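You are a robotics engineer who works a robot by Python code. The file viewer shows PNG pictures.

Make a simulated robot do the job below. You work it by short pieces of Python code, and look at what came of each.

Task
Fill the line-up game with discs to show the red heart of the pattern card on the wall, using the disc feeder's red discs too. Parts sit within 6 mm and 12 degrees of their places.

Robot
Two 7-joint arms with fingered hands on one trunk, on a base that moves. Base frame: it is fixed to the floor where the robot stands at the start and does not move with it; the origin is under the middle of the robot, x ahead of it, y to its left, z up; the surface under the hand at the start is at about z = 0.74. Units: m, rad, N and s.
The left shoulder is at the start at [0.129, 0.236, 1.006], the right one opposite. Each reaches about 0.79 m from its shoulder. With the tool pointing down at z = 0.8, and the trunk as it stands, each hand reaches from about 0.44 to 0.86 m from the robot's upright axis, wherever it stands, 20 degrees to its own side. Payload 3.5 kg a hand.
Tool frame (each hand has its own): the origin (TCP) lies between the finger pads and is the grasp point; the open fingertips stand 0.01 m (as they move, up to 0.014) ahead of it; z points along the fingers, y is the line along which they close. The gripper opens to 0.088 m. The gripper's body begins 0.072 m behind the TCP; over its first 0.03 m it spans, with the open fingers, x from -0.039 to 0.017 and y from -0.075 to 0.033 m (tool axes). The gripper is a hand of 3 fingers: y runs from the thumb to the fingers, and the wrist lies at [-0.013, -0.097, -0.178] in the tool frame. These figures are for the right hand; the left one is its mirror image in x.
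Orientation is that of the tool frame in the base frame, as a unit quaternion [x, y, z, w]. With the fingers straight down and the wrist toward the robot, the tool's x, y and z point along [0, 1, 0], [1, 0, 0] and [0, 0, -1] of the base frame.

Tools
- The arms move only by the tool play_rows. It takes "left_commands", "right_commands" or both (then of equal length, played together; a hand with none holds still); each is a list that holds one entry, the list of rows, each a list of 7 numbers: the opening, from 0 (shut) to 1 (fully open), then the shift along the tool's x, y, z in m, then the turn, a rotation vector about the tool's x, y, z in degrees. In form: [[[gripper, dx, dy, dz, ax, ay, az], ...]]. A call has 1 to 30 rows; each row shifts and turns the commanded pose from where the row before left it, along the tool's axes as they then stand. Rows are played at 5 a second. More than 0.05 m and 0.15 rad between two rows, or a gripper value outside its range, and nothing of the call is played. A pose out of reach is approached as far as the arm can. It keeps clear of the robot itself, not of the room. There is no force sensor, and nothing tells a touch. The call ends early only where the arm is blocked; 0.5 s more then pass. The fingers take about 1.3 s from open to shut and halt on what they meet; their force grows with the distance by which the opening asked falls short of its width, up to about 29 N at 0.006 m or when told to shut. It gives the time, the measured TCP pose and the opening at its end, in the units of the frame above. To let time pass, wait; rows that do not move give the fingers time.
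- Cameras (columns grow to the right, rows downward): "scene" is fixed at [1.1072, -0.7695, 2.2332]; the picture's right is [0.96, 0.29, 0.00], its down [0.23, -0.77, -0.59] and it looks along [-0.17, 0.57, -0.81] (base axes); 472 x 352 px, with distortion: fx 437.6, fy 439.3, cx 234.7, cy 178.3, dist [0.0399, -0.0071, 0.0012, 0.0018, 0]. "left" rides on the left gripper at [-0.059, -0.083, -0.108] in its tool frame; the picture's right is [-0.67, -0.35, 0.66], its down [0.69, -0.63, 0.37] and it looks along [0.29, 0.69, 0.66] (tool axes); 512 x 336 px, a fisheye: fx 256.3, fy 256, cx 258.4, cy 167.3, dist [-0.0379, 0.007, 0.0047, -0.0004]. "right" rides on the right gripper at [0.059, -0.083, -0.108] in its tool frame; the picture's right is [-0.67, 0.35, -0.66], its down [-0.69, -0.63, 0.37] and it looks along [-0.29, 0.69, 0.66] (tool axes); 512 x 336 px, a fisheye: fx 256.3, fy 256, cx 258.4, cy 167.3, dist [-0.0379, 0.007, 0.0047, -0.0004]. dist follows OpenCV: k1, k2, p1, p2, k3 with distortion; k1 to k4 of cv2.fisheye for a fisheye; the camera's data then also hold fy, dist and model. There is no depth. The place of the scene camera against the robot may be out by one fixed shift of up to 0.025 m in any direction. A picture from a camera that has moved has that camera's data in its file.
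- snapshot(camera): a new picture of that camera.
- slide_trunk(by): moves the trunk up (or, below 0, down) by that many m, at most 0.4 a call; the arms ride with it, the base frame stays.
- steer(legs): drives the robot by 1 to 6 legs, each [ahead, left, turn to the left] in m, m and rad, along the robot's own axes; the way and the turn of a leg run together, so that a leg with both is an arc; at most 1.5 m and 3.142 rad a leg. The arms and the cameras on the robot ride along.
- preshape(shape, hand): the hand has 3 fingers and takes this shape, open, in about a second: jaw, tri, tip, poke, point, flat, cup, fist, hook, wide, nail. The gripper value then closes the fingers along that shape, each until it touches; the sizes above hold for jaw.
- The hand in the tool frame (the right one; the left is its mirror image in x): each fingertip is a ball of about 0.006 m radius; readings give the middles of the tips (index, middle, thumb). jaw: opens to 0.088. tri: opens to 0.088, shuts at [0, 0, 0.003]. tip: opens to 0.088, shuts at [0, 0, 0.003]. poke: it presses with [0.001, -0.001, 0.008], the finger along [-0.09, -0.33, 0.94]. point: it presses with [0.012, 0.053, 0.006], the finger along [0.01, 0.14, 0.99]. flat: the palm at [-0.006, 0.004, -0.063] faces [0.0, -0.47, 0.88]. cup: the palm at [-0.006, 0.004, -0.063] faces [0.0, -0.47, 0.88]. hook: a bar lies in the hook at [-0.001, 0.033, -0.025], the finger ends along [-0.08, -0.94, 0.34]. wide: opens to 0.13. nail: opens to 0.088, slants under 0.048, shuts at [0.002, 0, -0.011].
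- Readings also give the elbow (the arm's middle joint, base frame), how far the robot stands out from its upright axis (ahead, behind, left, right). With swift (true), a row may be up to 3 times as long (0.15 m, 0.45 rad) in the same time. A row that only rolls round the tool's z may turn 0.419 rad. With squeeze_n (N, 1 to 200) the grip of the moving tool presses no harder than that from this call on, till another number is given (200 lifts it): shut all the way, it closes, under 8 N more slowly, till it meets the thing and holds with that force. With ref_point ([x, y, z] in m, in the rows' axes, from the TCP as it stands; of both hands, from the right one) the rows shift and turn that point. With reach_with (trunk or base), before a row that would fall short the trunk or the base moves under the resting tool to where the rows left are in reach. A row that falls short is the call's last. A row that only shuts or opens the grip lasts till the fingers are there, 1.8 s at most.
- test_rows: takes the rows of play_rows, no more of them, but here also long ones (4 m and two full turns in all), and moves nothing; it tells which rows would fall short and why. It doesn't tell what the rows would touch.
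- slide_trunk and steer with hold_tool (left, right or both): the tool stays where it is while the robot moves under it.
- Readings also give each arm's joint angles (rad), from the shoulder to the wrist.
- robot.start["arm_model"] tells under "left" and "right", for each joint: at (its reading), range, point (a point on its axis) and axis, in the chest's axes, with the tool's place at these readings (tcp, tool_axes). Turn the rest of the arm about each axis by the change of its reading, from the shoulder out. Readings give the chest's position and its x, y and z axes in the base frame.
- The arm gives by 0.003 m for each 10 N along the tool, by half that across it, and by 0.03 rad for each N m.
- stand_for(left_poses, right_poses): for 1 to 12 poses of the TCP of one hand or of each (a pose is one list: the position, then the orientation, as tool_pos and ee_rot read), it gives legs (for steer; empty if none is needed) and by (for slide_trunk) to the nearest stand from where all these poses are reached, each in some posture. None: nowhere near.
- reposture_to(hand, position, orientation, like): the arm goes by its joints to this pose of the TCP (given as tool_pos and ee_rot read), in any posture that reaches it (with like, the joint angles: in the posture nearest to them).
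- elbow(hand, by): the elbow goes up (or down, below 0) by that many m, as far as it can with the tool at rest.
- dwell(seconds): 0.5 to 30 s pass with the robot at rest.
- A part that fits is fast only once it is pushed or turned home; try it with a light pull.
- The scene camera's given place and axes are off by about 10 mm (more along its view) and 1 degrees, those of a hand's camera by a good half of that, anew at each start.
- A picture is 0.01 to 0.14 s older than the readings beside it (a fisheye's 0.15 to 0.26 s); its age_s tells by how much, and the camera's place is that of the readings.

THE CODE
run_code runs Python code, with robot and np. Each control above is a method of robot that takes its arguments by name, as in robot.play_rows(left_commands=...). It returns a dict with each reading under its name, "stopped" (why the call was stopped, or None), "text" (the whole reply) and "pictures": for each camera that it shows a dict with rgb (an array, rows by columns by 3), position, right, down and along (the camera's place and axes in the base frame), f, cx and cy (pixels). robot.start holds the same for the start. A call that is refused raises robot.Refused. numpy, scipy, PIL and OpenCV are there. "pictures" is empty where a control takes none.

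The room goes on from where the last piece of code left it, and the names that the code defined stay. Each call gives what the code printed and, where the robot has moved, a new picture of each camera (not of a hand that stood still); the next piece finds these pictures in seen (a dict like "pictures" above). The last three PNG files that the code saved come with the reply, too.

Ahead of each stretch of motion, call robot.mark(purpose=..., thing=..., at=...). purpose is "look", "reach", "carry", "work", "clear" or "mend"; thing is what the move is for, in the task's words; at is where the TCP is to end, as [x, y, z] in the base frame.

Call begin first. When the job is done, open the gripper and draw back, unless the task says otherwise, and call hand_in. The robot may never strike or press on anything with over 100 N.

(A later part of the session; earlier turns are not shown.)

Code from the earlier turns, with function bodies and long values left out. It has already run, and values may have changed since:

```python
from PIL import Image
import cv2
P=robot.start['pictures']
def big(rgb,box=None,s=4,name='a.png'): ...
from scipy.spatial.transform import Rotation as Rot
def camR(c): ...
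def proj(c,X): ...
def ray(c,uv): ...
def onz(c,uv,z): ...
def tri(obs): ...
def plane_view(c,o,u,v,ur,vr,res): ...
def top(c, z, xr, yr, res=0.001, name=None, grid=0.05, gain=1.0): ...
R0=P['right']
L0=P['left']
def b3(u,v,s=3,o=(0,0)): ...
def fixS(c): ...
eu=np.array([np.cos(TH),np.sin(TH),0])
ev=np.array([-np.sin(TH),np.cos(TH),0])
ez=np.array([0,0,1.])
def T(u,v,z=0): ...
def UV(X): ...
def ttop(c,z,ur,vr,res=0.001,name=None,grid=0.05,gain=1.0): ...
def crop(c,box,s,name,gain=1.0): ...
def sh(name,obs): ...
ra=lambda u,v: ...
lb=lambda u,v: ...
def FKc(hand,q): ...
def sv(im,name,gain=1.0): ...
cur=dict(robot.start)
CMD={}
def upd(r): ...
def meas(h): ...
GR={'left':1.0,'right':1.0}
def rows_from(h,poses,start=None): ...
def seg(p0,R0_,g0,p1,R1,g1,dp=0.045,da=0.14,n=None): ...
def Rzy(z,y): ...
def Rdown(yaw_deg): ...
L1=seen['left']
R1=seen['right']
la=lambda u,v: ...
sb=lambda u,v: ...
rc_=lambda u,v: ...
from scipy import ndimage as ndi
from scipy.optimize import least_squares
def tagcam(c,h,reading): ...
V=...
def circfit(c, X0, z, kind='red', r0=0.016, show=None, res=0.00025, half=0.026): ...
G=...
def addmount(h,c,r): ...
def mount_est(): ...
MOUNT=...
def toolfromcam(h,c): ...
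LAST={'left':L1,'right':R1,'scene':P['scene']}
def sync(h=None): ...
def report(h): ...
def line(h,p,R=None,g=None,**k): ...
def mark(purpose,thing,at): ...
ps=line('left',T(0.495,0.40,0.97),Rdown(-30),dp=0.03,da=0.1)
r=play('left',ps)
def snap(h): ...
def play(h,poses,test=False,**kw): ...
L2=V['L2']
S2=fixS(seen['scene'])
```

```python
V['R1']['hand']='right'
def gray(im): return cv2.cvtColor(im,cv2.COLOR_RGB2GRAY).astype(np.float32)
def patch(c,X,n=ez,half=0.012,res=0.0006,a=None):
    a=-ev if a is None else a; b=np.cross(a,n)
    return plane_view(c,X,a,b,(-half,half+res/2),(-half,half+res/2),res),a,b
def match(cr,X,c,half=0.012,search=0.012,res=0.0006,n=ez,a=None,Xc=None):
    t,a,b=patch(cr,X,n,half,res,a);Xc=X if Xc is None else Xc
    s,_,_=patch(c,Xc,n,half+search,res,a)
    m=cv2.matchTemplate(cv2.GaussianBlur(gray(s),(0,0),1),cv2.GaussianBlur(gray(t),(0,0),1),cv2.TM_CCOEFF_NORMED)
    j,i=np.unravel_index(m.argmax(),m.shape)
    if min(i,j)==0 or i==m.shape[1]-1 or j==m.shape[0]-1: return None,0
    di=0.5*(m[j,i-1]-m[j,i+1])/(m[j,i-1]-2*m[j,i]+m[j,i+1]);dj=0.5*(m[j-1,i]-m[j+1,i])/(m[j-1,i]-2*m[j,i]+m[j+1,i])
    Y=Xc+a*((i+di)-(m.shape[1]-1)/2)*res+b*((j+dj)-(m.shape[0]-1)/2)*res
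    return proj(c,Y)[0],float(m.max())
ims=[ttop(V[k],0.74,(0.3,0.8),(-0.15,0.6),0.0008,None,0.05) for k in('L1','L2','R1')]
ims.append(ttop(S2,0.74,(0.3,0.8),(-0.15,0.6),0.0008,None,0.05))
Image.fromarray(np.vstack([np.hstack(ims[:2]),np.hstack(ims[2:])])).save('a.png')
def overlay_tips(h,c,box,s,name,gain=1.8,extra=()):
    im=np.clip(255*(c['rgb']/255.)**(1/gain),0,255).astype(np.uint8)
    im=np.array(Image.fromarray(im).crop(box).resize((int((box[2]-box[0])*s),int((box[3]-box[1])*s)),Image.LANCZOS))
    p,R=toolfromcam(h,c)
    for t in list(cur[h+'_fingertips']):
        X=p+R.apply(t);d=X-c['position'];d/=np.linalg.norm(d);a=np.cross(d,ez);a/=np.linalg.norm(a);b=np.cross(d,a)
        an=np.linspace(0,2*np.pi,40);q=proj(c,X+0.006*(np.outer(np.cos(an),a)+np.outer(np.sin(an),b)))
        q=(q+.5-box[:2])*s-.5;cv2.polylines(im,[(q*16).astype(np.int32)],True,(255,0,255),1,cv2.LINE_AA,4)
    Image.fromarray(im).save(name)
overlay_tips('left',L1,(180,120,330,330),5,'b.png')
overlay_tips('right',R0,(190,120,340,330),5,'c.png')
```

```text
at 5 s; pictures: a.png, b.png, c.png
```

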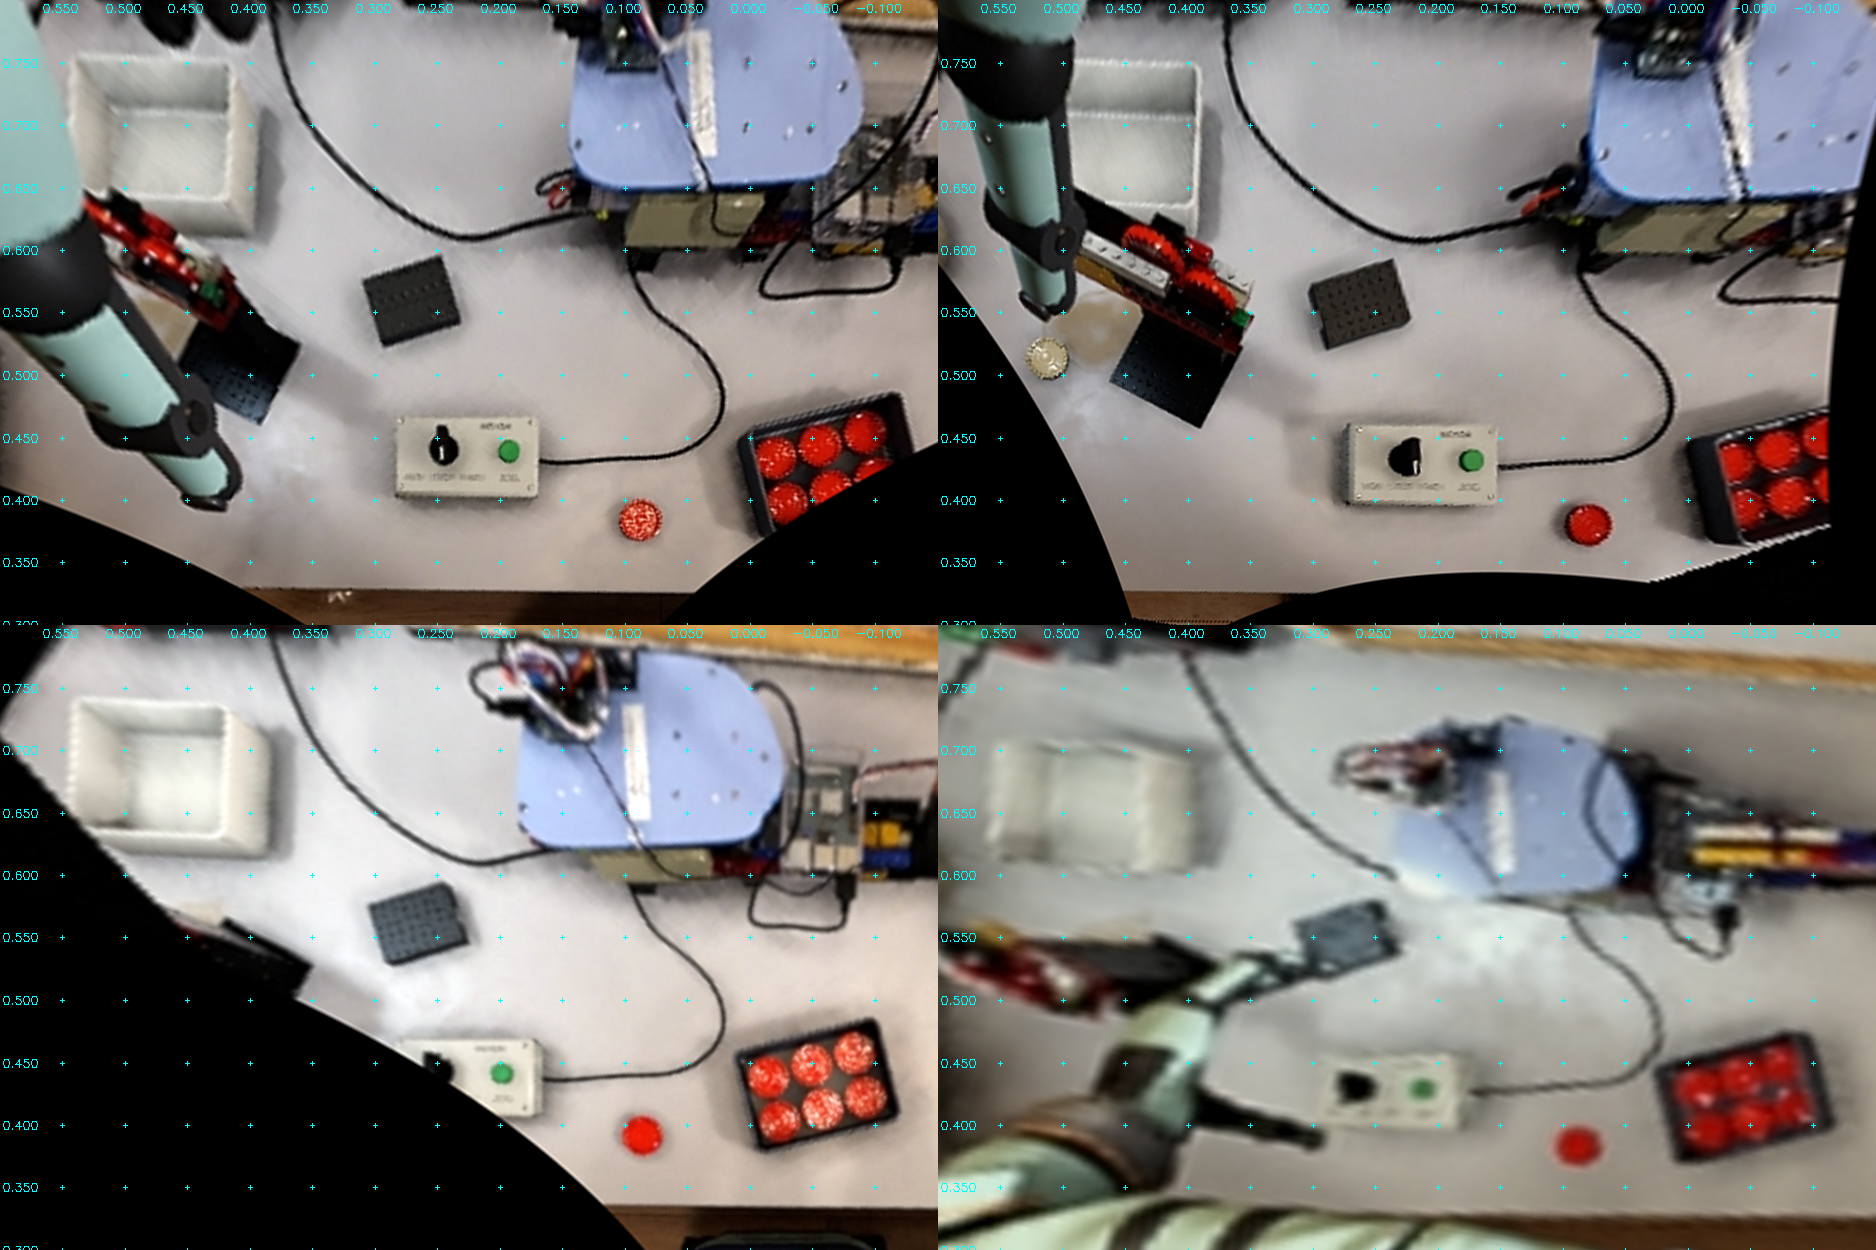

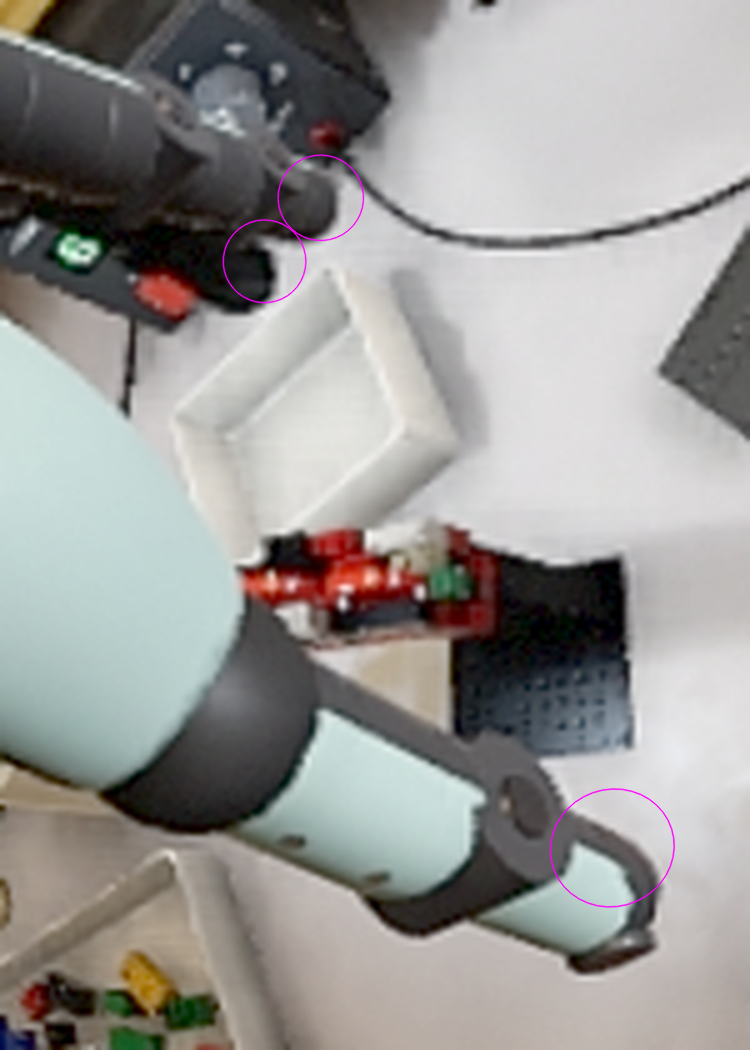

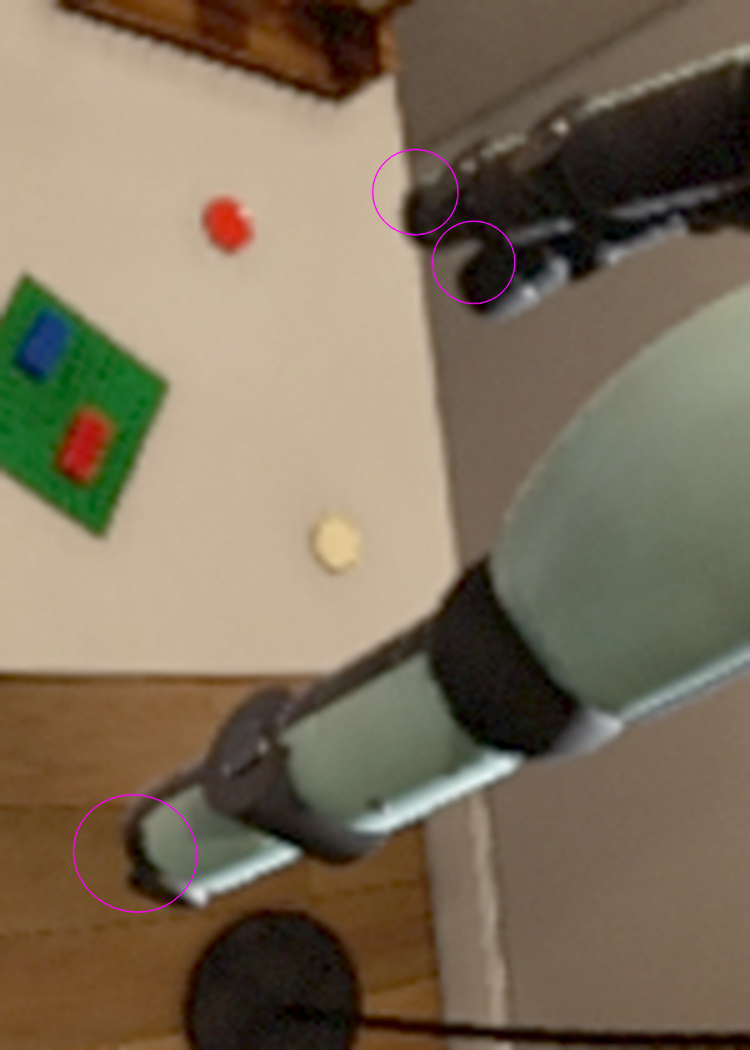

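```python
def handmask(h):
    m=np.zeros((336,512),np.uint8)
    poly=np.array([(0,160),(25,160),(60,150),(110,118),(175,110),(255,145),(255,190),(240,240),(320,285),(320,325),(260,318),(125,255),(85,336),(0,336)])
    if h=='right': poly=np.c_[516-poly[:,0],poly[:,1]]
    cv2.fillPoly(m,[poly.astype(np.int32)],1)
    yy,xx=np.mgrid[:336,:512];m[np.hypot(xx-258.4,yy-167.3)>250]=1
    m[:7]=1;m[-7:]=1;m[:,:7]=1;m[:,-7:]=1
    return m
HM={h:handmask(h) for h in('left','right')}
CAL={'left':np.zeros(6),'right':np.zeros(6),'scene':np.zeros(6)}
CAL['scene'][:3]=camR(P['scene'])@np.array([0.011,-0.045,0])
def cal(c,d=None,e=None):
    d=CAL[c['hand']] if d is None else d
    Rm=camR(c).T;o=dict(c);p=np.array(c['position'])+Rm@d[:3];Rn=Rm@Rot.from_rotvec(d[3:]).as_matrix()
    if e is not None: p=p+e[:3];Rn=Rot.from_rotvec(e[3:]).as_matrix()@Rn
    o['position']=p;o['right'],o['down'],o['along']=Rn.T;return o
def okpix(c,uv):
    u,v=int(round(uv[0])),int(round(uv[1]));H,W=c['rgb'].shape[:2]
    if not(5<u<W-5 and 5<v<H-5): return False
    return True if c['hand']=='scene' else not HM[c['hand']][v,u]
def automatch(kr,ko,zr=(0.73,0.83),nmax=120,thr=0.88):
    a=cal(V[kr]);b=cal(V[ko]);out=[]
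    g=cv2.GaussianBlur(gray(a['rgb']),(0,0),1.0)
    cs=cv2.goodFeaturesToTrack(g,nmax*3,0.01,8,mask=(1-HM[a['hand']]) if a['hand']!='scene' else None,blockSize=5)
    for uv in cs.reshape(-1,2):
        X0=onz(a,uv,0.745)[0];q=UV(X0)
        if ray(a,uv)[0][2]>-0.5 or not(0.33<q[0]<0.78 and -0.8<q[1]<0.86): continue
        best=(0,None,None)
        for z in np.arange(zr[0],zr[1],0.01):
            X=onz(a,uv,z)[0];pb=proj(b,X)[0]
            if not okpix(b,pb) or (X-b['position'])@b['along']<0.05: continue
            px=max(np.linalg.norm(X-a['position'])/a['f'],np.linalg.norm(X-b['position'])/b['f'])
            m,sc=match(a,X,b,half=6*px,search=4*px,res=px/2)
            if sc>best[0]: best=(sc,m,z)
        if best[0]>thr and okpix(b,best[1]): out.append((uv,best[1],best[0],best[2]))
    return out
PAIR=[]
def addpair(kr,ko,**k):
    m=automatch(kr,ko,**k);print(kr,ko,len(m))
    for uv,w,sc,z in m: PAIR.append((kr,ko,uv.astype(float),w))
V['S']=dict(seen['scene'],hand='scene')
for a,b in [('L1','L2'),('L1','R1'),('L2','R1'),('L0','R0'),('L0','R1'),('R0','R1'),('L0','L1'),('L1','S'),('R0','S'),('R1','S'),('L0','S')]: addpair(a,b)
TIP=[('left',[-0.0045,0.049,0.0018],b3(298,203,5,(180,120))),('left',[0.0089,0.05,0.0031],b3(238,275,5,(180,120))),('left',[-0.0008,-0.0498,0.001],b3(612,895,5,(180,120))),
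('right',[0.0053,0.0494,0.0018],b3(440,212,5,(190,120))),('right',[-0.0091,0.0502,0.0035],b3(494,280,5,(190,120))),('right',[-0.0003,-0.0498,0.001],b3(168,848,5,(190,120)))]
def toolcam(h,d=None):
    mp,mR=MOUNT[h];M=mR.as_matrix().T
    c=dict(V['L1' if h=='left' else 'R1']);c.update(position=mp,right=M[0],down=M[1],along=M[2],hand=h);return cal(c,d)
EV={}
def BA(verbose=True,sp=0.001,sr=0.002,stip=2.5):
    keys=sorted({k for p in PAIR for k in p[:2]}-{'S'})
    groups={}
    for kr,ko,a,b in PAIR: groups.setdefault((kr,ko),[]).append((a,b))
    gv={}
    for (kr,ko),l in groups.items():
        l=np.array(l);gv[(kr,ko)]=(ray(V[kr],l[:,0])@camR(V[kr]).T,ray(V[ko],l[:,1])@camR(V[ko]).T)
    def unpack(x): return {'left':x[:6],'right':x[6:12],'scene':x[12:18]},{k:x[18+6*i:24+6*i] for i,k in enumerate(keys)}
    def f(x,parts=False):
        D,E=unpack(x);cs={k:cal(V[k],D[V[k]['hand']],E.get(k)) for k in keys+['S']};res=[]
        for (kr,ko),(a,b) in gv.items():
            A,B=cs[kr],cs[ko];va=a@camR(A);vb=b@camR(B);t=B['position']-A['position'];t/=np.linalg.norm(t)
            e=np.einsum('ij,ij->i',np.cross(va,vb),np.tile(t,(len(va),1)))
            s=np.sqrt((np.linalg.norm(np.cross(t,vb),axis=1)/A['f'])**2+(np.linalg.norm(np.cross(t,va),axis=1)/B['f'])**2)
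            e=e/s/0.35;res.append(np.sign(e)*np.sqrt(4*np.log1p(e*e/4))*0.7)
        if parts: return {k:np.round(np.median(np.abs(r))/0.7*0.35,2) for k,r in zip(gv,res)}
        for h,X,uv in TIP: res.append((proj(toolcam(h,D[h]),X)[0]-uv)/stip)
        for h in('left','right'): res+= [D[h][:3]/0.004,D[h][3:]/0.007]
        res+=[D['scene'][:3]/0.02,D['scene'][3:]/0.015]
        for k in keys: res+=[E[k][:3]/sp,E[k][3:]/sr]
        res+=EXTRA(cs)
        return np.concatenate(res)
    x0=np.concatenate([CAL['left'],CAL['right'],CAL['scene']]+[EV.get(k,np.zeros(6)) for k in keys])
    s=least_squares(f,x0,x_scale=0.002);D,E=unpack(s.x);CAL.update(D);EV.update(E)
    sd=np.sqrt(np.diag(np.linalg.inv(s.jac.T@s.jac)))
    for i,h in enumerate(D): print(h,np.round(D[h][:3]*1000,1),np.round(np.degrees(D[h][3:]),2),'sd',np.round(sd[6*i:6*i+3]*1000,1),np.round(np.degrees(sd[6*i+3:6*i+6]),2))
    if verbose:
        for k in keys: print(k,np.round(E[k][:3]*1000,1),np.round(np.degrees(E[k][3:]),2))
        print(f(s.x,True))
    for h,X,uv in TIP: print(h,np.round(proj(toolcam(h),X)[0]-uv,1),end=' ')
def EXTRA(cs): return []
BA()
def CV(k): return cal(V[k],None,EV.get(k))
```

```text
L1 L2 47
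L1 R1 44
L2 R1 33
L0 R0 40
L0 R1 64
R0 R1 27
L0 L1 30
L1 S 21
R0 S 40
R1 S 51
L0 S 44
left [ 2.4 -2.3  7. ] [-0.33  0.01  0.44] sd [1.  1.1 1.7] [0.21 0.22 0.15]
right [-2.7 -3.5 -7.6] [-0.13 -0.13 -0.2 ] sd [1.1 1.1 1.7] [0.2  0.22 0.15]
scene [ -0.9  -0.3 -34.6] [-1.03 -0.    0.41] sd [13.1  8.5 11. ] [0.27 0.39 0.28]
L0 [ 0.3 -0.3 -0.5] [-0.    0.04  0.01]
L1 [-0.  -0.2 -0.3] [-0.01  0.01  0.02]
L2 [-0.1 -0.1  0.2] [ 0.03 -0.02 -0.03]
R0 [-0.4  0.5 -0.3] [0.04 0.02 0.05]
R1 [0.2 0.  0.7] [-0.03 -0.04 -0.04]
{('L1', 'L2'): np.float64(0.22), ('L1', 'R1'): np.float64(0.22), ('L2', 'R1'): np.float64(0.31), ('L0', 'R0'): np.float64(0.14), ('L0', 'R1'): np.float64(0.18), ('R0', 'R1'): np.float64(0.17), ('L0', 'L1'): np.float64(0.28), ('L1', 'S'): np.float64(0.18), ('R0', 'S'): np.float64(0.2), ('R1', 'S'): np.float64(0.26), ('L0', 'S'): np.float64(0.15)}
left [0.2 0.7] left [ 0.8 -0.5] left [-2.2 -0.1] right [-1.3  0.6] right [-1.   0.3] right [ 1.3 -0.2]
at 5 s; pictures: none, as the robot has not moved
```

```python
def lumfit(c,X0,z,ch,sign,r0=0.016,res=0.00025,half=0.028,search=0.006,fixr=False):
    o=np.array([X0[0],X0[1],z])
    im=plane_view(c,o,-ev,-eu,(-half,half),(-half,half),res).astype(float)
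    f=sign*(im@np.array(ch,float))/255
    f=ndi.gaussian_filter(f,1.5);cx=half/res;ang=np.linspace(0,2*np.pi,120,endpoint=False)
    def score(p):
        rr=r0 if fixr else p[2]
        a=ndi.map_coordinates(f,[cx+p[1]/res+(rr-0.0008)/res*np.sin(ang),cx+p[0]/res+(rr-0.0008)/res*np.cos(ang)],order=1,mode='nearest')
        b=ndi.map_coordinates(f,[cx+p[1]/res+(rr+0.0008)/res*np.sin(ang),cx+p[0]/res+(rr+0.0008)/res*np.cos(ang)],order=1,mode='nearest')
        return -np.mean(np.sign(a-b)*np.abs(a-b)**0.7)
    g=np.arange(-search,search+1e-6,0.001)
    best=min((score((a,b,r0)),a,b) for a in g for b in g)
    from scipy.optimize import minimize
    x0=np.array([best[1],best[2],r0])*1000
    s=minimize(lambda p:score(p/1000),x0,method='Nelder-Mead',options=dict(initial_simplex=x0+np.vstack([np.zeros(3),np.eye(3)*0.5])))
    p=s.x/1000
    if fixr: p[2]=r0
    X=o-ev*p[0]-eu*p[1]
    im=im.astype(np.uint8).copy();cv2.circle(im,(int((cx+p[0]/res)*16),int((cx+p[1]/res)*16)),int(p[2]/res*16),(0,255,255),1,cv2.LINE_AA,4)
    return X,p[2],im
KIND={'red':([0,1,0],-1),'redT':([1,0,0],1),'creamT':([1,0,0],1),'cream':([0.5,0.3,-1],1)}
ims=[];DISC={}
for n,kind,ks in [('redA','red','L0 R0 R1 S'),('redC','red','L1 L2 R1 S'),('redB','red','R0 R1 S'),('crA','cream','R0 S'),('c1','creamT','L0 R0 R1 S'),('c2','creamT','L0 R0 R1 S'),('c4','creamT','L0 R0 S'),('c6','creamT','L0 R0 S'),('t1','redT','L0 L1 R1 S'),('t3','redT','L0 L1 L2 R1 S'),('t6','redT','L0 R1 S')]:
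    ob=[];rs=[];row=[]
    for k in ks.split():
        c=CV(k);X,rad,im=lumfit(c,T(G[n][0],G[n][1]),0.746,*KIND[kind],search=0.009);ob.append((c,proj(c,X)[0]));rs.append(round(rad,4));row.append(cv2.resize(im,(112,112)))
    DISC[n]=sh(n,ob);print('    r',rs)
    ims.append(np.vstack(row+[np.zeros((112,112,3),np.uint8)]*(5-len(row))))
Image.fromarray(np.hstack(ims)).save('a.png')
# heights of all matched points
zs=[]
for kr,ko,a,b in PAIR:
    if (kr,ko) in[('L1','R1'),('L2','R1'),('L0','R0'),('L0','R1'),('L1','L2')]:
        X,e=tri([(CV(kr),a),(CV(ko),b)])
        if np.abs(e).max()<0.4: zs.append(UV(X))
zs=np.array(zs);zs=zs[np.argsort(zs[:,2])];print(np.round(zs[:45],3).tolist())
```

```text
redA [ 0.4289 -0.1976  0.744 ] [array([-0.1,  0.1]), array([0.1, 0. ]), array([-0. ,  0.2]), array([ 0.1, -0. ])]
    r [np.float64(0.0163), np.float64(0.0162), np.float64(0.0162), np.float64(0.0158)]
redC [0.385  0.092  0.7436] [array([ 0.6, -1. ]), array([-0.6,  0.7]), array([-0.4,  0.1]), array([-0.2, -0. ])]
    r [np.float64(0.016), np.float64(0.017), np.float64(0.0157), np.float64(0.0162)]
redB [ 0.5657 -0.6431  0.7425] [array([0.1, 0.1]), array([-0. , -0.1]), array([0.1, 0. ])]
    r [np.float64(0.0164), np.float64(0.0164), np.float64(0.0167)]
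crA [ 0.3919 -0.6997  0.7427] [array([0. , 0.2]), array([ 0.2, -0. ])]
    r [np.float64(0.0167), np.float64(0.017)]
c1 [ 0.4431 -0.2826  0.7514] [array([-0.2,  0.4]), array([ 0. , -0.1]), array([0.2, 0.3]), array([-0.1,  0. ])]
    r [np.float64(0.0157), np.float64(0.0164), np.float64(0.0161), np.float64(0.0154)]
c2 [ 0.4404 -0.3183  0.7508] [array([-0.1,  0. ]), array([-0.1, -0. ]), array([0.1, 0.1]), array([-0.,  0.])]
    r [np.float64(0.0163), np.float64(0.0162), np.float64(0.0164), np.float64(0.0155)]
c4 [ 0.4047 -0.3164  0.7514] [array([ 0.1, -0. ]), array([0., 0.]), array([ 0., -0.])]
    r [np.float64(0.0162), np.float64(0.0162), np.float64(0.0151)]
c6 [ 0.3669 -0.3157  0.7519] [array([-0.1, -0.2]), array([-0.2, -0.2]), array([-0.1,  0.1])]
    r [np.float64(0.0161), np.float64(0.0164), np.float64(0.0152)]
t1 [ 0.4508 -0.0773  0.7506] [array([-0.2,  0.2]), array([-0.2, -0.6]), array([-0.3, -0.2]), array([-0.1,  0.3])]
    r [np.float64(0.0161), np.float64(0.0158), np.float64(0.0162), np.float64(0.0142)]
t3 [ 0.4405 -0.0438  0.7505] [array([0.1, 0. ]), array([ 0.1, -0.7]), array([-1. ,  0.4]), array([-0.4,  0.4]), array([-0.3,  0.1])]
    r [np.float64(0.016), np.float64(0.0159), np.float64(0.0153), np.float64(0.0161), np.float64(0.0155)]
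t6 [ 0.397  -0.0187  0.7538] [array([-0.3, -0.4]), array([-0.2, -0.2]), array([-0.2,  0.1])]
    r [np.float64(0.016), np.float64(0.0162), np.float64(0.0142)]
[[0.599, 0.039, 0.687], [0.488, -0.075, 0.714], [0.573, -0.176, 0.716], [0.381, 0.01, 0.731], [0.596, -0.126, 0.732], [0.44, 0.156, 0.734], [0.587, 0.004, 0.734], [0.597, -0.108, 0.734], [0.559, -0.159, 0.735], [0.437, 0.047, 0.736], [0.59, -0.152, 0.736], [0.577, 0.033, 0.736], [0.589, -0.153, 0.737], [0.571, 0.014, 0.737], [0.364, -0.231, 0.737], [0.589, -0.153, 0.738], [0.543, 0.235, 0.738], [0.473, 0.018, 0.739], [0.486, 0.029, 0.74], [0.553, 0.083, 0.74], [0.575, 0.093, 0.74], [0.422, -0.184, 0.74], [0.701, 0.355, 0.74], [0.431, -0.478, 0.741], [0.624, 0.273, 0.742], [0.665, 0.325, 0.742], [0.677, -0.54, 0.742], [0.463, 0.391, 0.742], [0.593, -0.106, 0.743], [0.62, 0.272, 0.743], [0.704, 0.384, 0.743], [0.518, 0.04, 0.743], [0.562, -0.001, 0.744], [0.498, 0.035, 0.744], [0.471, 0.015, 0.744], [0.662, 0.326, 0.744], [0.574, 0.093, 0.744], [0.523, 0.292, 0.744], [0.471, 0.037, 0.744], [0.711, 0.359, 0.744], [0.548, 0.085, 0.744], [0.604, 0.224, 0.744], [0.586, -0.184, 0.744], [0.522, 0.291, 0.744], [0.61, 0.258, 0.744]]
at 5 s; pictures: a.png
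```

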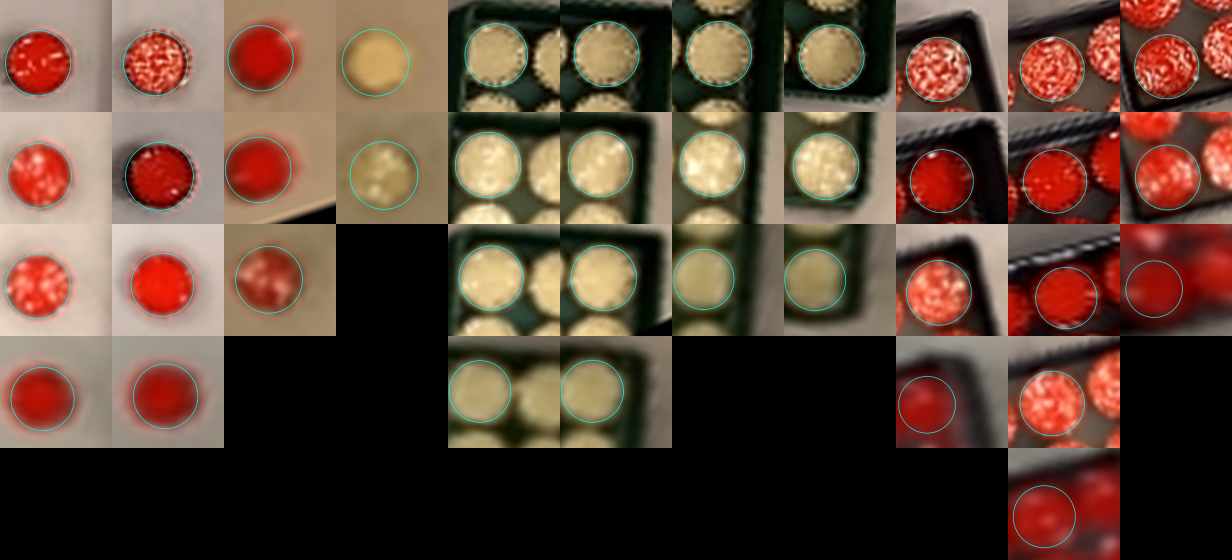

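```python
def gridcrop(c,box,s,name=None,gain=1.6,step=10,polys=()):
    im=np.clip(255*(c['rgb']/255.)**(1/gain),0,255).astype(np.uint8)
    im=np.array(Image.fromarray(im).crop(box).resize((int((box[2]-box[0])*s),int((box[3]-box[1])*s)),Image.BICUBIC))
    if step:
        for x in range((box[0]//step+1)*step,box[2],step):
            X=int((x+.5-box[0])*s);cv2.line(im,(X,0),(X,8),(0,255,255),1);cv2.putText(im,str(x),(X-12,20),0,0.4,(0,255,255),1)
        for y in range((box[1]//step+1)*step,box[3],step):
            Y=int((y+.5-box[1])*s);cv2.line(im,(0,Y),(8,Y),(0,255,255),1);cv2.putText(im,str(y),(10,Y+4),0,0.4,(0,255,255),1)
    for pl in polys:
        Xs,col=pl[0],pl[1]
        q=(proj(c,Xs)+.5-np.array(box[:2]))*s-.5
        if len(q)==1: cv2.drawMarker(im,tuple(int(round(v)) for v in q[0]),col,cv2.MARKER_CROSS,10,1)
        else: cv2.polylines(im,[(q*16).astype(np.int32)],False,col,1,cv2.LINE_AA,4)
    if name: Image.fromarray(im).save(name)
    return im
gridcrop(CV('L2'),(275,190,385,295),12,'a.png',2.0)
gridcrop(CV('L1'),(220,210,315,280),14,'b.png',2.0)
gridcrop(CV('S'),(118,52,158,102),24,'c.png',1.6);
```

```text
at 5 s; pictures: a.png, b.png, c.png
```

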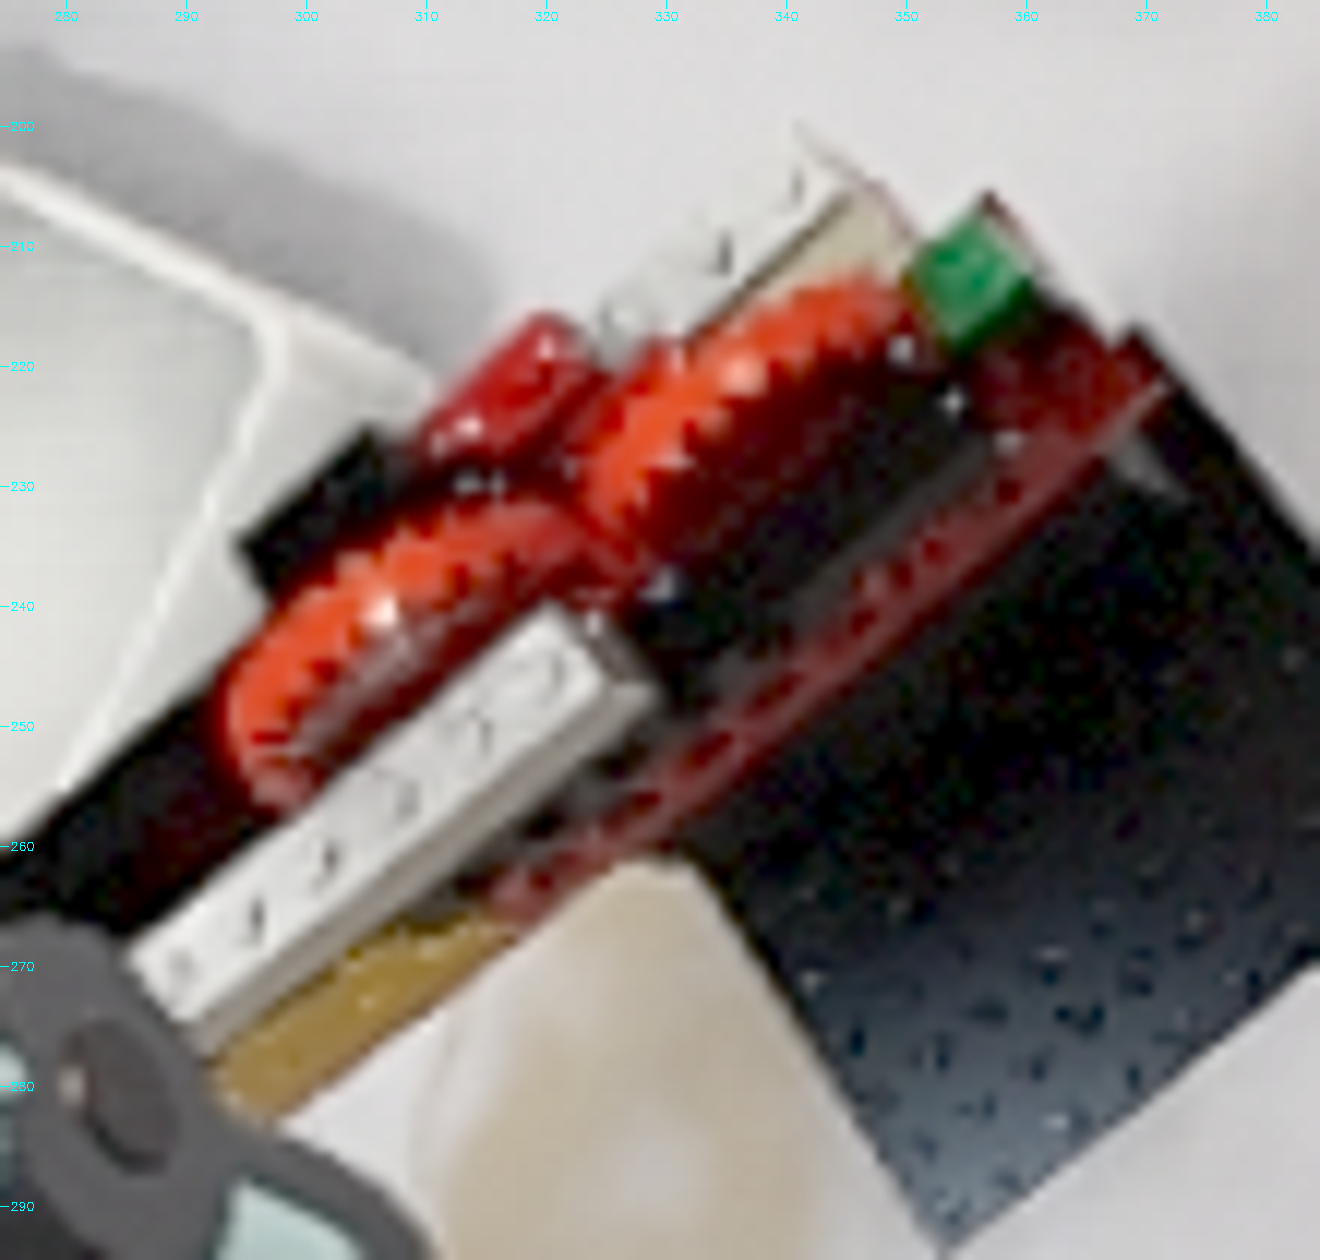

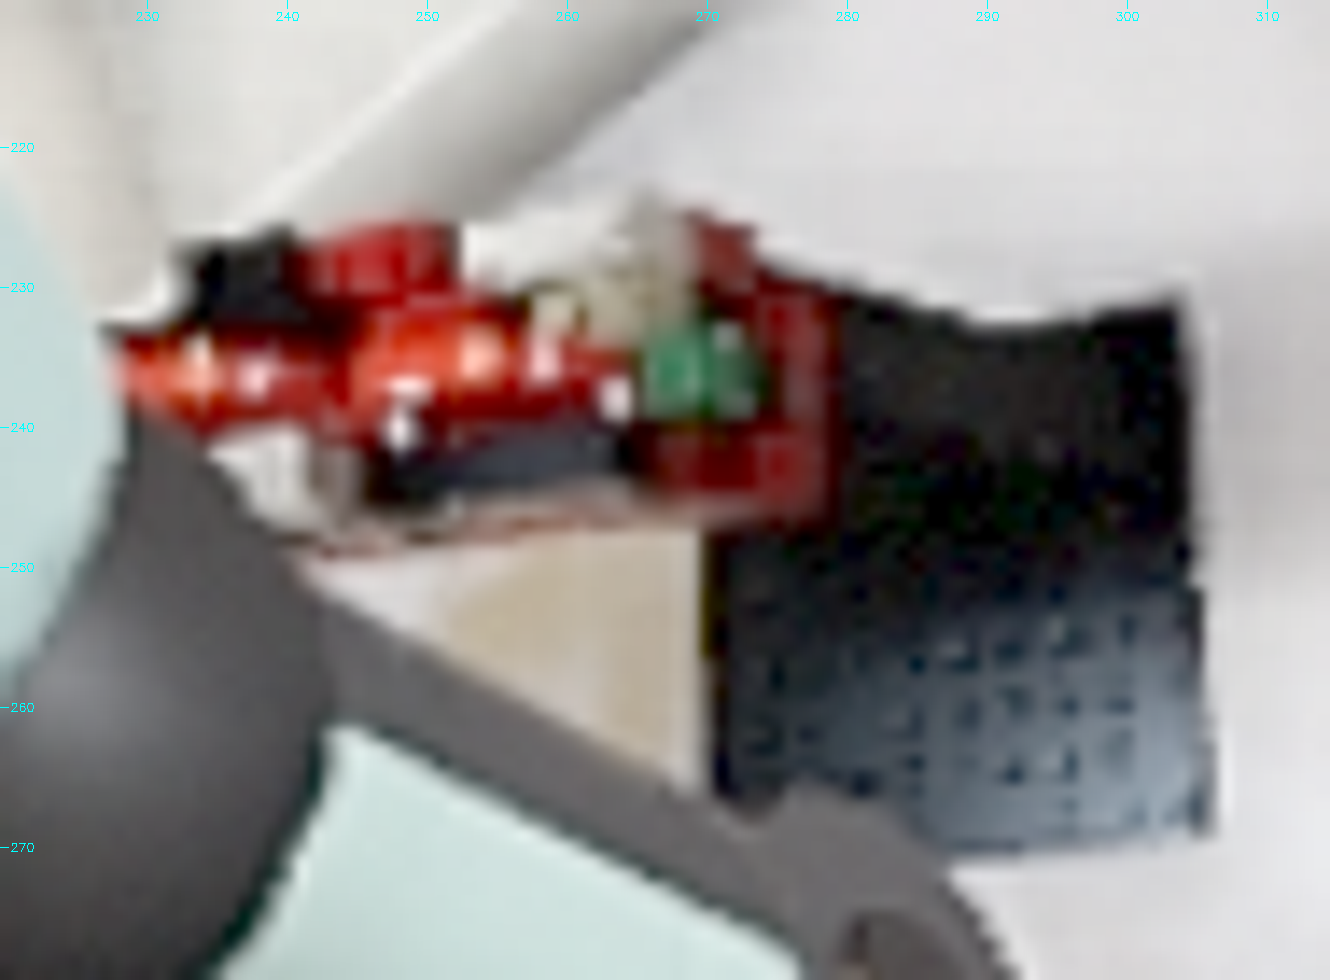

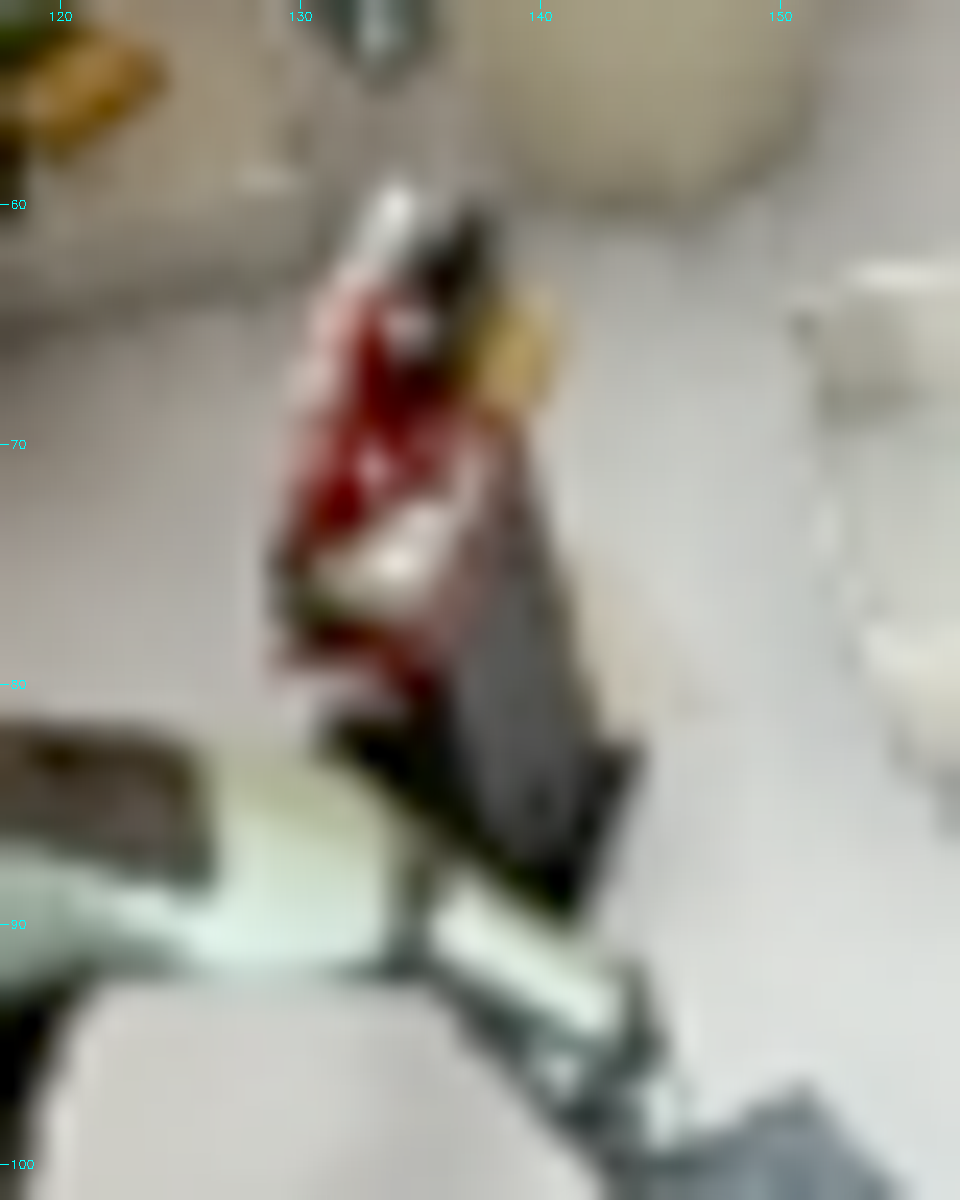

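```python
A=lambda u,v:(CV('L2'),b3(u,v,12,(275,190)));B=lambda u,v:(CV('L1'),b3(u,v,14,(220,210)))
w1=sh('white near inner corner',[A(550,603),B(303,428)])
w2=sh('white near outer corner',[A(603,678),B(310,520)])
g=sh('green top',[A(957,275),B(675,368)])
wb=sh('white back corner',[A(797,122),B(640,188)])
wb2=sh('white back inner',[A(850,190),B(645,272)])
rb=sh('red back top corner',[A(545,312),B(400,222)])
bb=sh('black back corner',[A(238,545),B(172,243)])
bb2=sh('black back corner2',[A(370,425),B(285,225)])
rc2=sh('red near bottom',[A(1168,388),B(835,520)])
pl=sh('plate',[(CV('L2'),b3(985,530,7,(260,180))),B(1215,835)])
w3=onz(CV('L2'),b3(185,1020,12,(275,190)),w2[2])[0];print(UV(w3),np.linalg.norm(w3-w2),np.degrees(np.arctan2(*UV(w3-w2)[[1,0]])))
pa=onz(CV('L2'),b3(655,805,7,(260,180)),0.743)[0];pb=onz(CV('L2'),b3(985,530,7,(260,180)),0.743)[0];print(np.degrees(np.arctan2(*UV(pa-pb)[[1,0]])),np.linalg.norm(pa-pb))
```

```text
white near inner corner [0.5118 0.4025 0.8666] [array([ 0. , -0.1]), array([-0., -0.])]
white near outer corner [0.5034 0.4062 0.8667] [array([1.1, 0.7]), array([-0.4, -0.7])]
green top [0.4977 0.3672 0.8509] [array([0.1, 0. ]), array([-0.1, -0.1])]
white back corner [0.5154 0.36   0.8538] [array([-0.1, -0.1]), array([0. , 0.1])]
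white back inner [0.5079 0.364  0.8535] [array([0.4, 0.3]), array([-0.2, -0.3])]
red back top corner [0.5246 0.3819 0.8647] [array([-0.4, -0.3]), array([0.1, 0.3])]
black back corner [0.5409 0.409  0.8679] [array([-0.6, -0.5]), array([0.2, 0.4])]
black back corner2 [0.535  0.3958 0.8651] [array([-0.1, -0.1]), array([0., 0.])]
red near bottom [0.4832 0.3688 0.8316] [array([0.8, 0.5]), array([-0.3, -0.6])]
plate [0.46   0.3897 0.7428] [array([ 0.1, -0. ]), array([-0., -0.])]
[0.52573593 0.44589543 0.8667368 ] 0.045541557408348664 60.67330314357035
62.94003334401476 0.08019674909329287
at 5 s; pictures: none, as the robot has not moved
```

```python
fa=np.cos(np.radians(62))*eu+np.sin(np.radians(62))*ev;fn=np.cross(fa,ez);F0=T(0.4977,0.3672,0)
def FC(X): return np.round(np.array([(X-F0)@fa,(X-F0)@fn,X[2]]),4)
for n,X in dict(w1=w1,w2=w2,wb=wb,wb2=wb2,rb=rb,bb=bb,bb2=bb2,rc2=rc2).items(): print(n,FC(X))
def ring(X,n,r=0.016,t=0.008):
    n=np.array(n,float);a=np.cross(n,[0.3,0.2,0.9]);a/=np.linalg.norm(a);b=np.cross(n,a);an=np.linspace(0,2*np.pi,60)
    c=r*(np.outer(np.cos(an),a)+np.outer(np.sin(an),b))
    return [(X+c+n*t/2,(0,255,255)),(X+c-n*t/2,(0,255,0))]
ims=[plane_view(CV('L2'),F0+fn*o,-fa,-ez,(-0.1,0.02),(-0.90,-0.82),0.00015) for o in(-0.004,0.004)]
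for im in ims:
    for s_ in np.arange(0,0.1,0.01):
        for z in np.arange(0.83,0.9,0.01): cv2.drawMarker(im,(int((0.1-s_)/0.00015),int((0.9-z)/0.00015)),(0,255,255),0,6,1)
sv(np.vstack(ims),'c.png',1.8)
D1=F0+fa*0.020+ez*0.858;D2=F0+fa*0.052+ez*0.861
pl=ring(D1,fn)+ring(D2,fn)
gridcrop(CV('L2'),(275,190,385,295),10,'a.png',2.0,polys=pl)
a=gridcrop(CV('L1'),(220,210,315,280),10,None,2.0,polys=pl)
b=gridcrop(CV('S'),(118,52,158,102),14,None,1.6,polys=pl);Image.fromarray(np.hstack([a,b])).save('b.png')
```

```text
w1 [ 0.0378 -0.0041  0.8666]
w2 [ 0.0371 -0.0132  0.8667]
wb [0.002  0.019  0.8538]
wb2 [0.0019 0.0105 0.8535]
rb [0.0256 0.0168 0.8647]
bb [0.0572 0.0186 0.8679]
bb2 [0.0428 0.0195 0.8651]
rc2 [-0.0054 -0.0136  0.8316]
at 5 s; pictures: c.png, a.png, b.png
```

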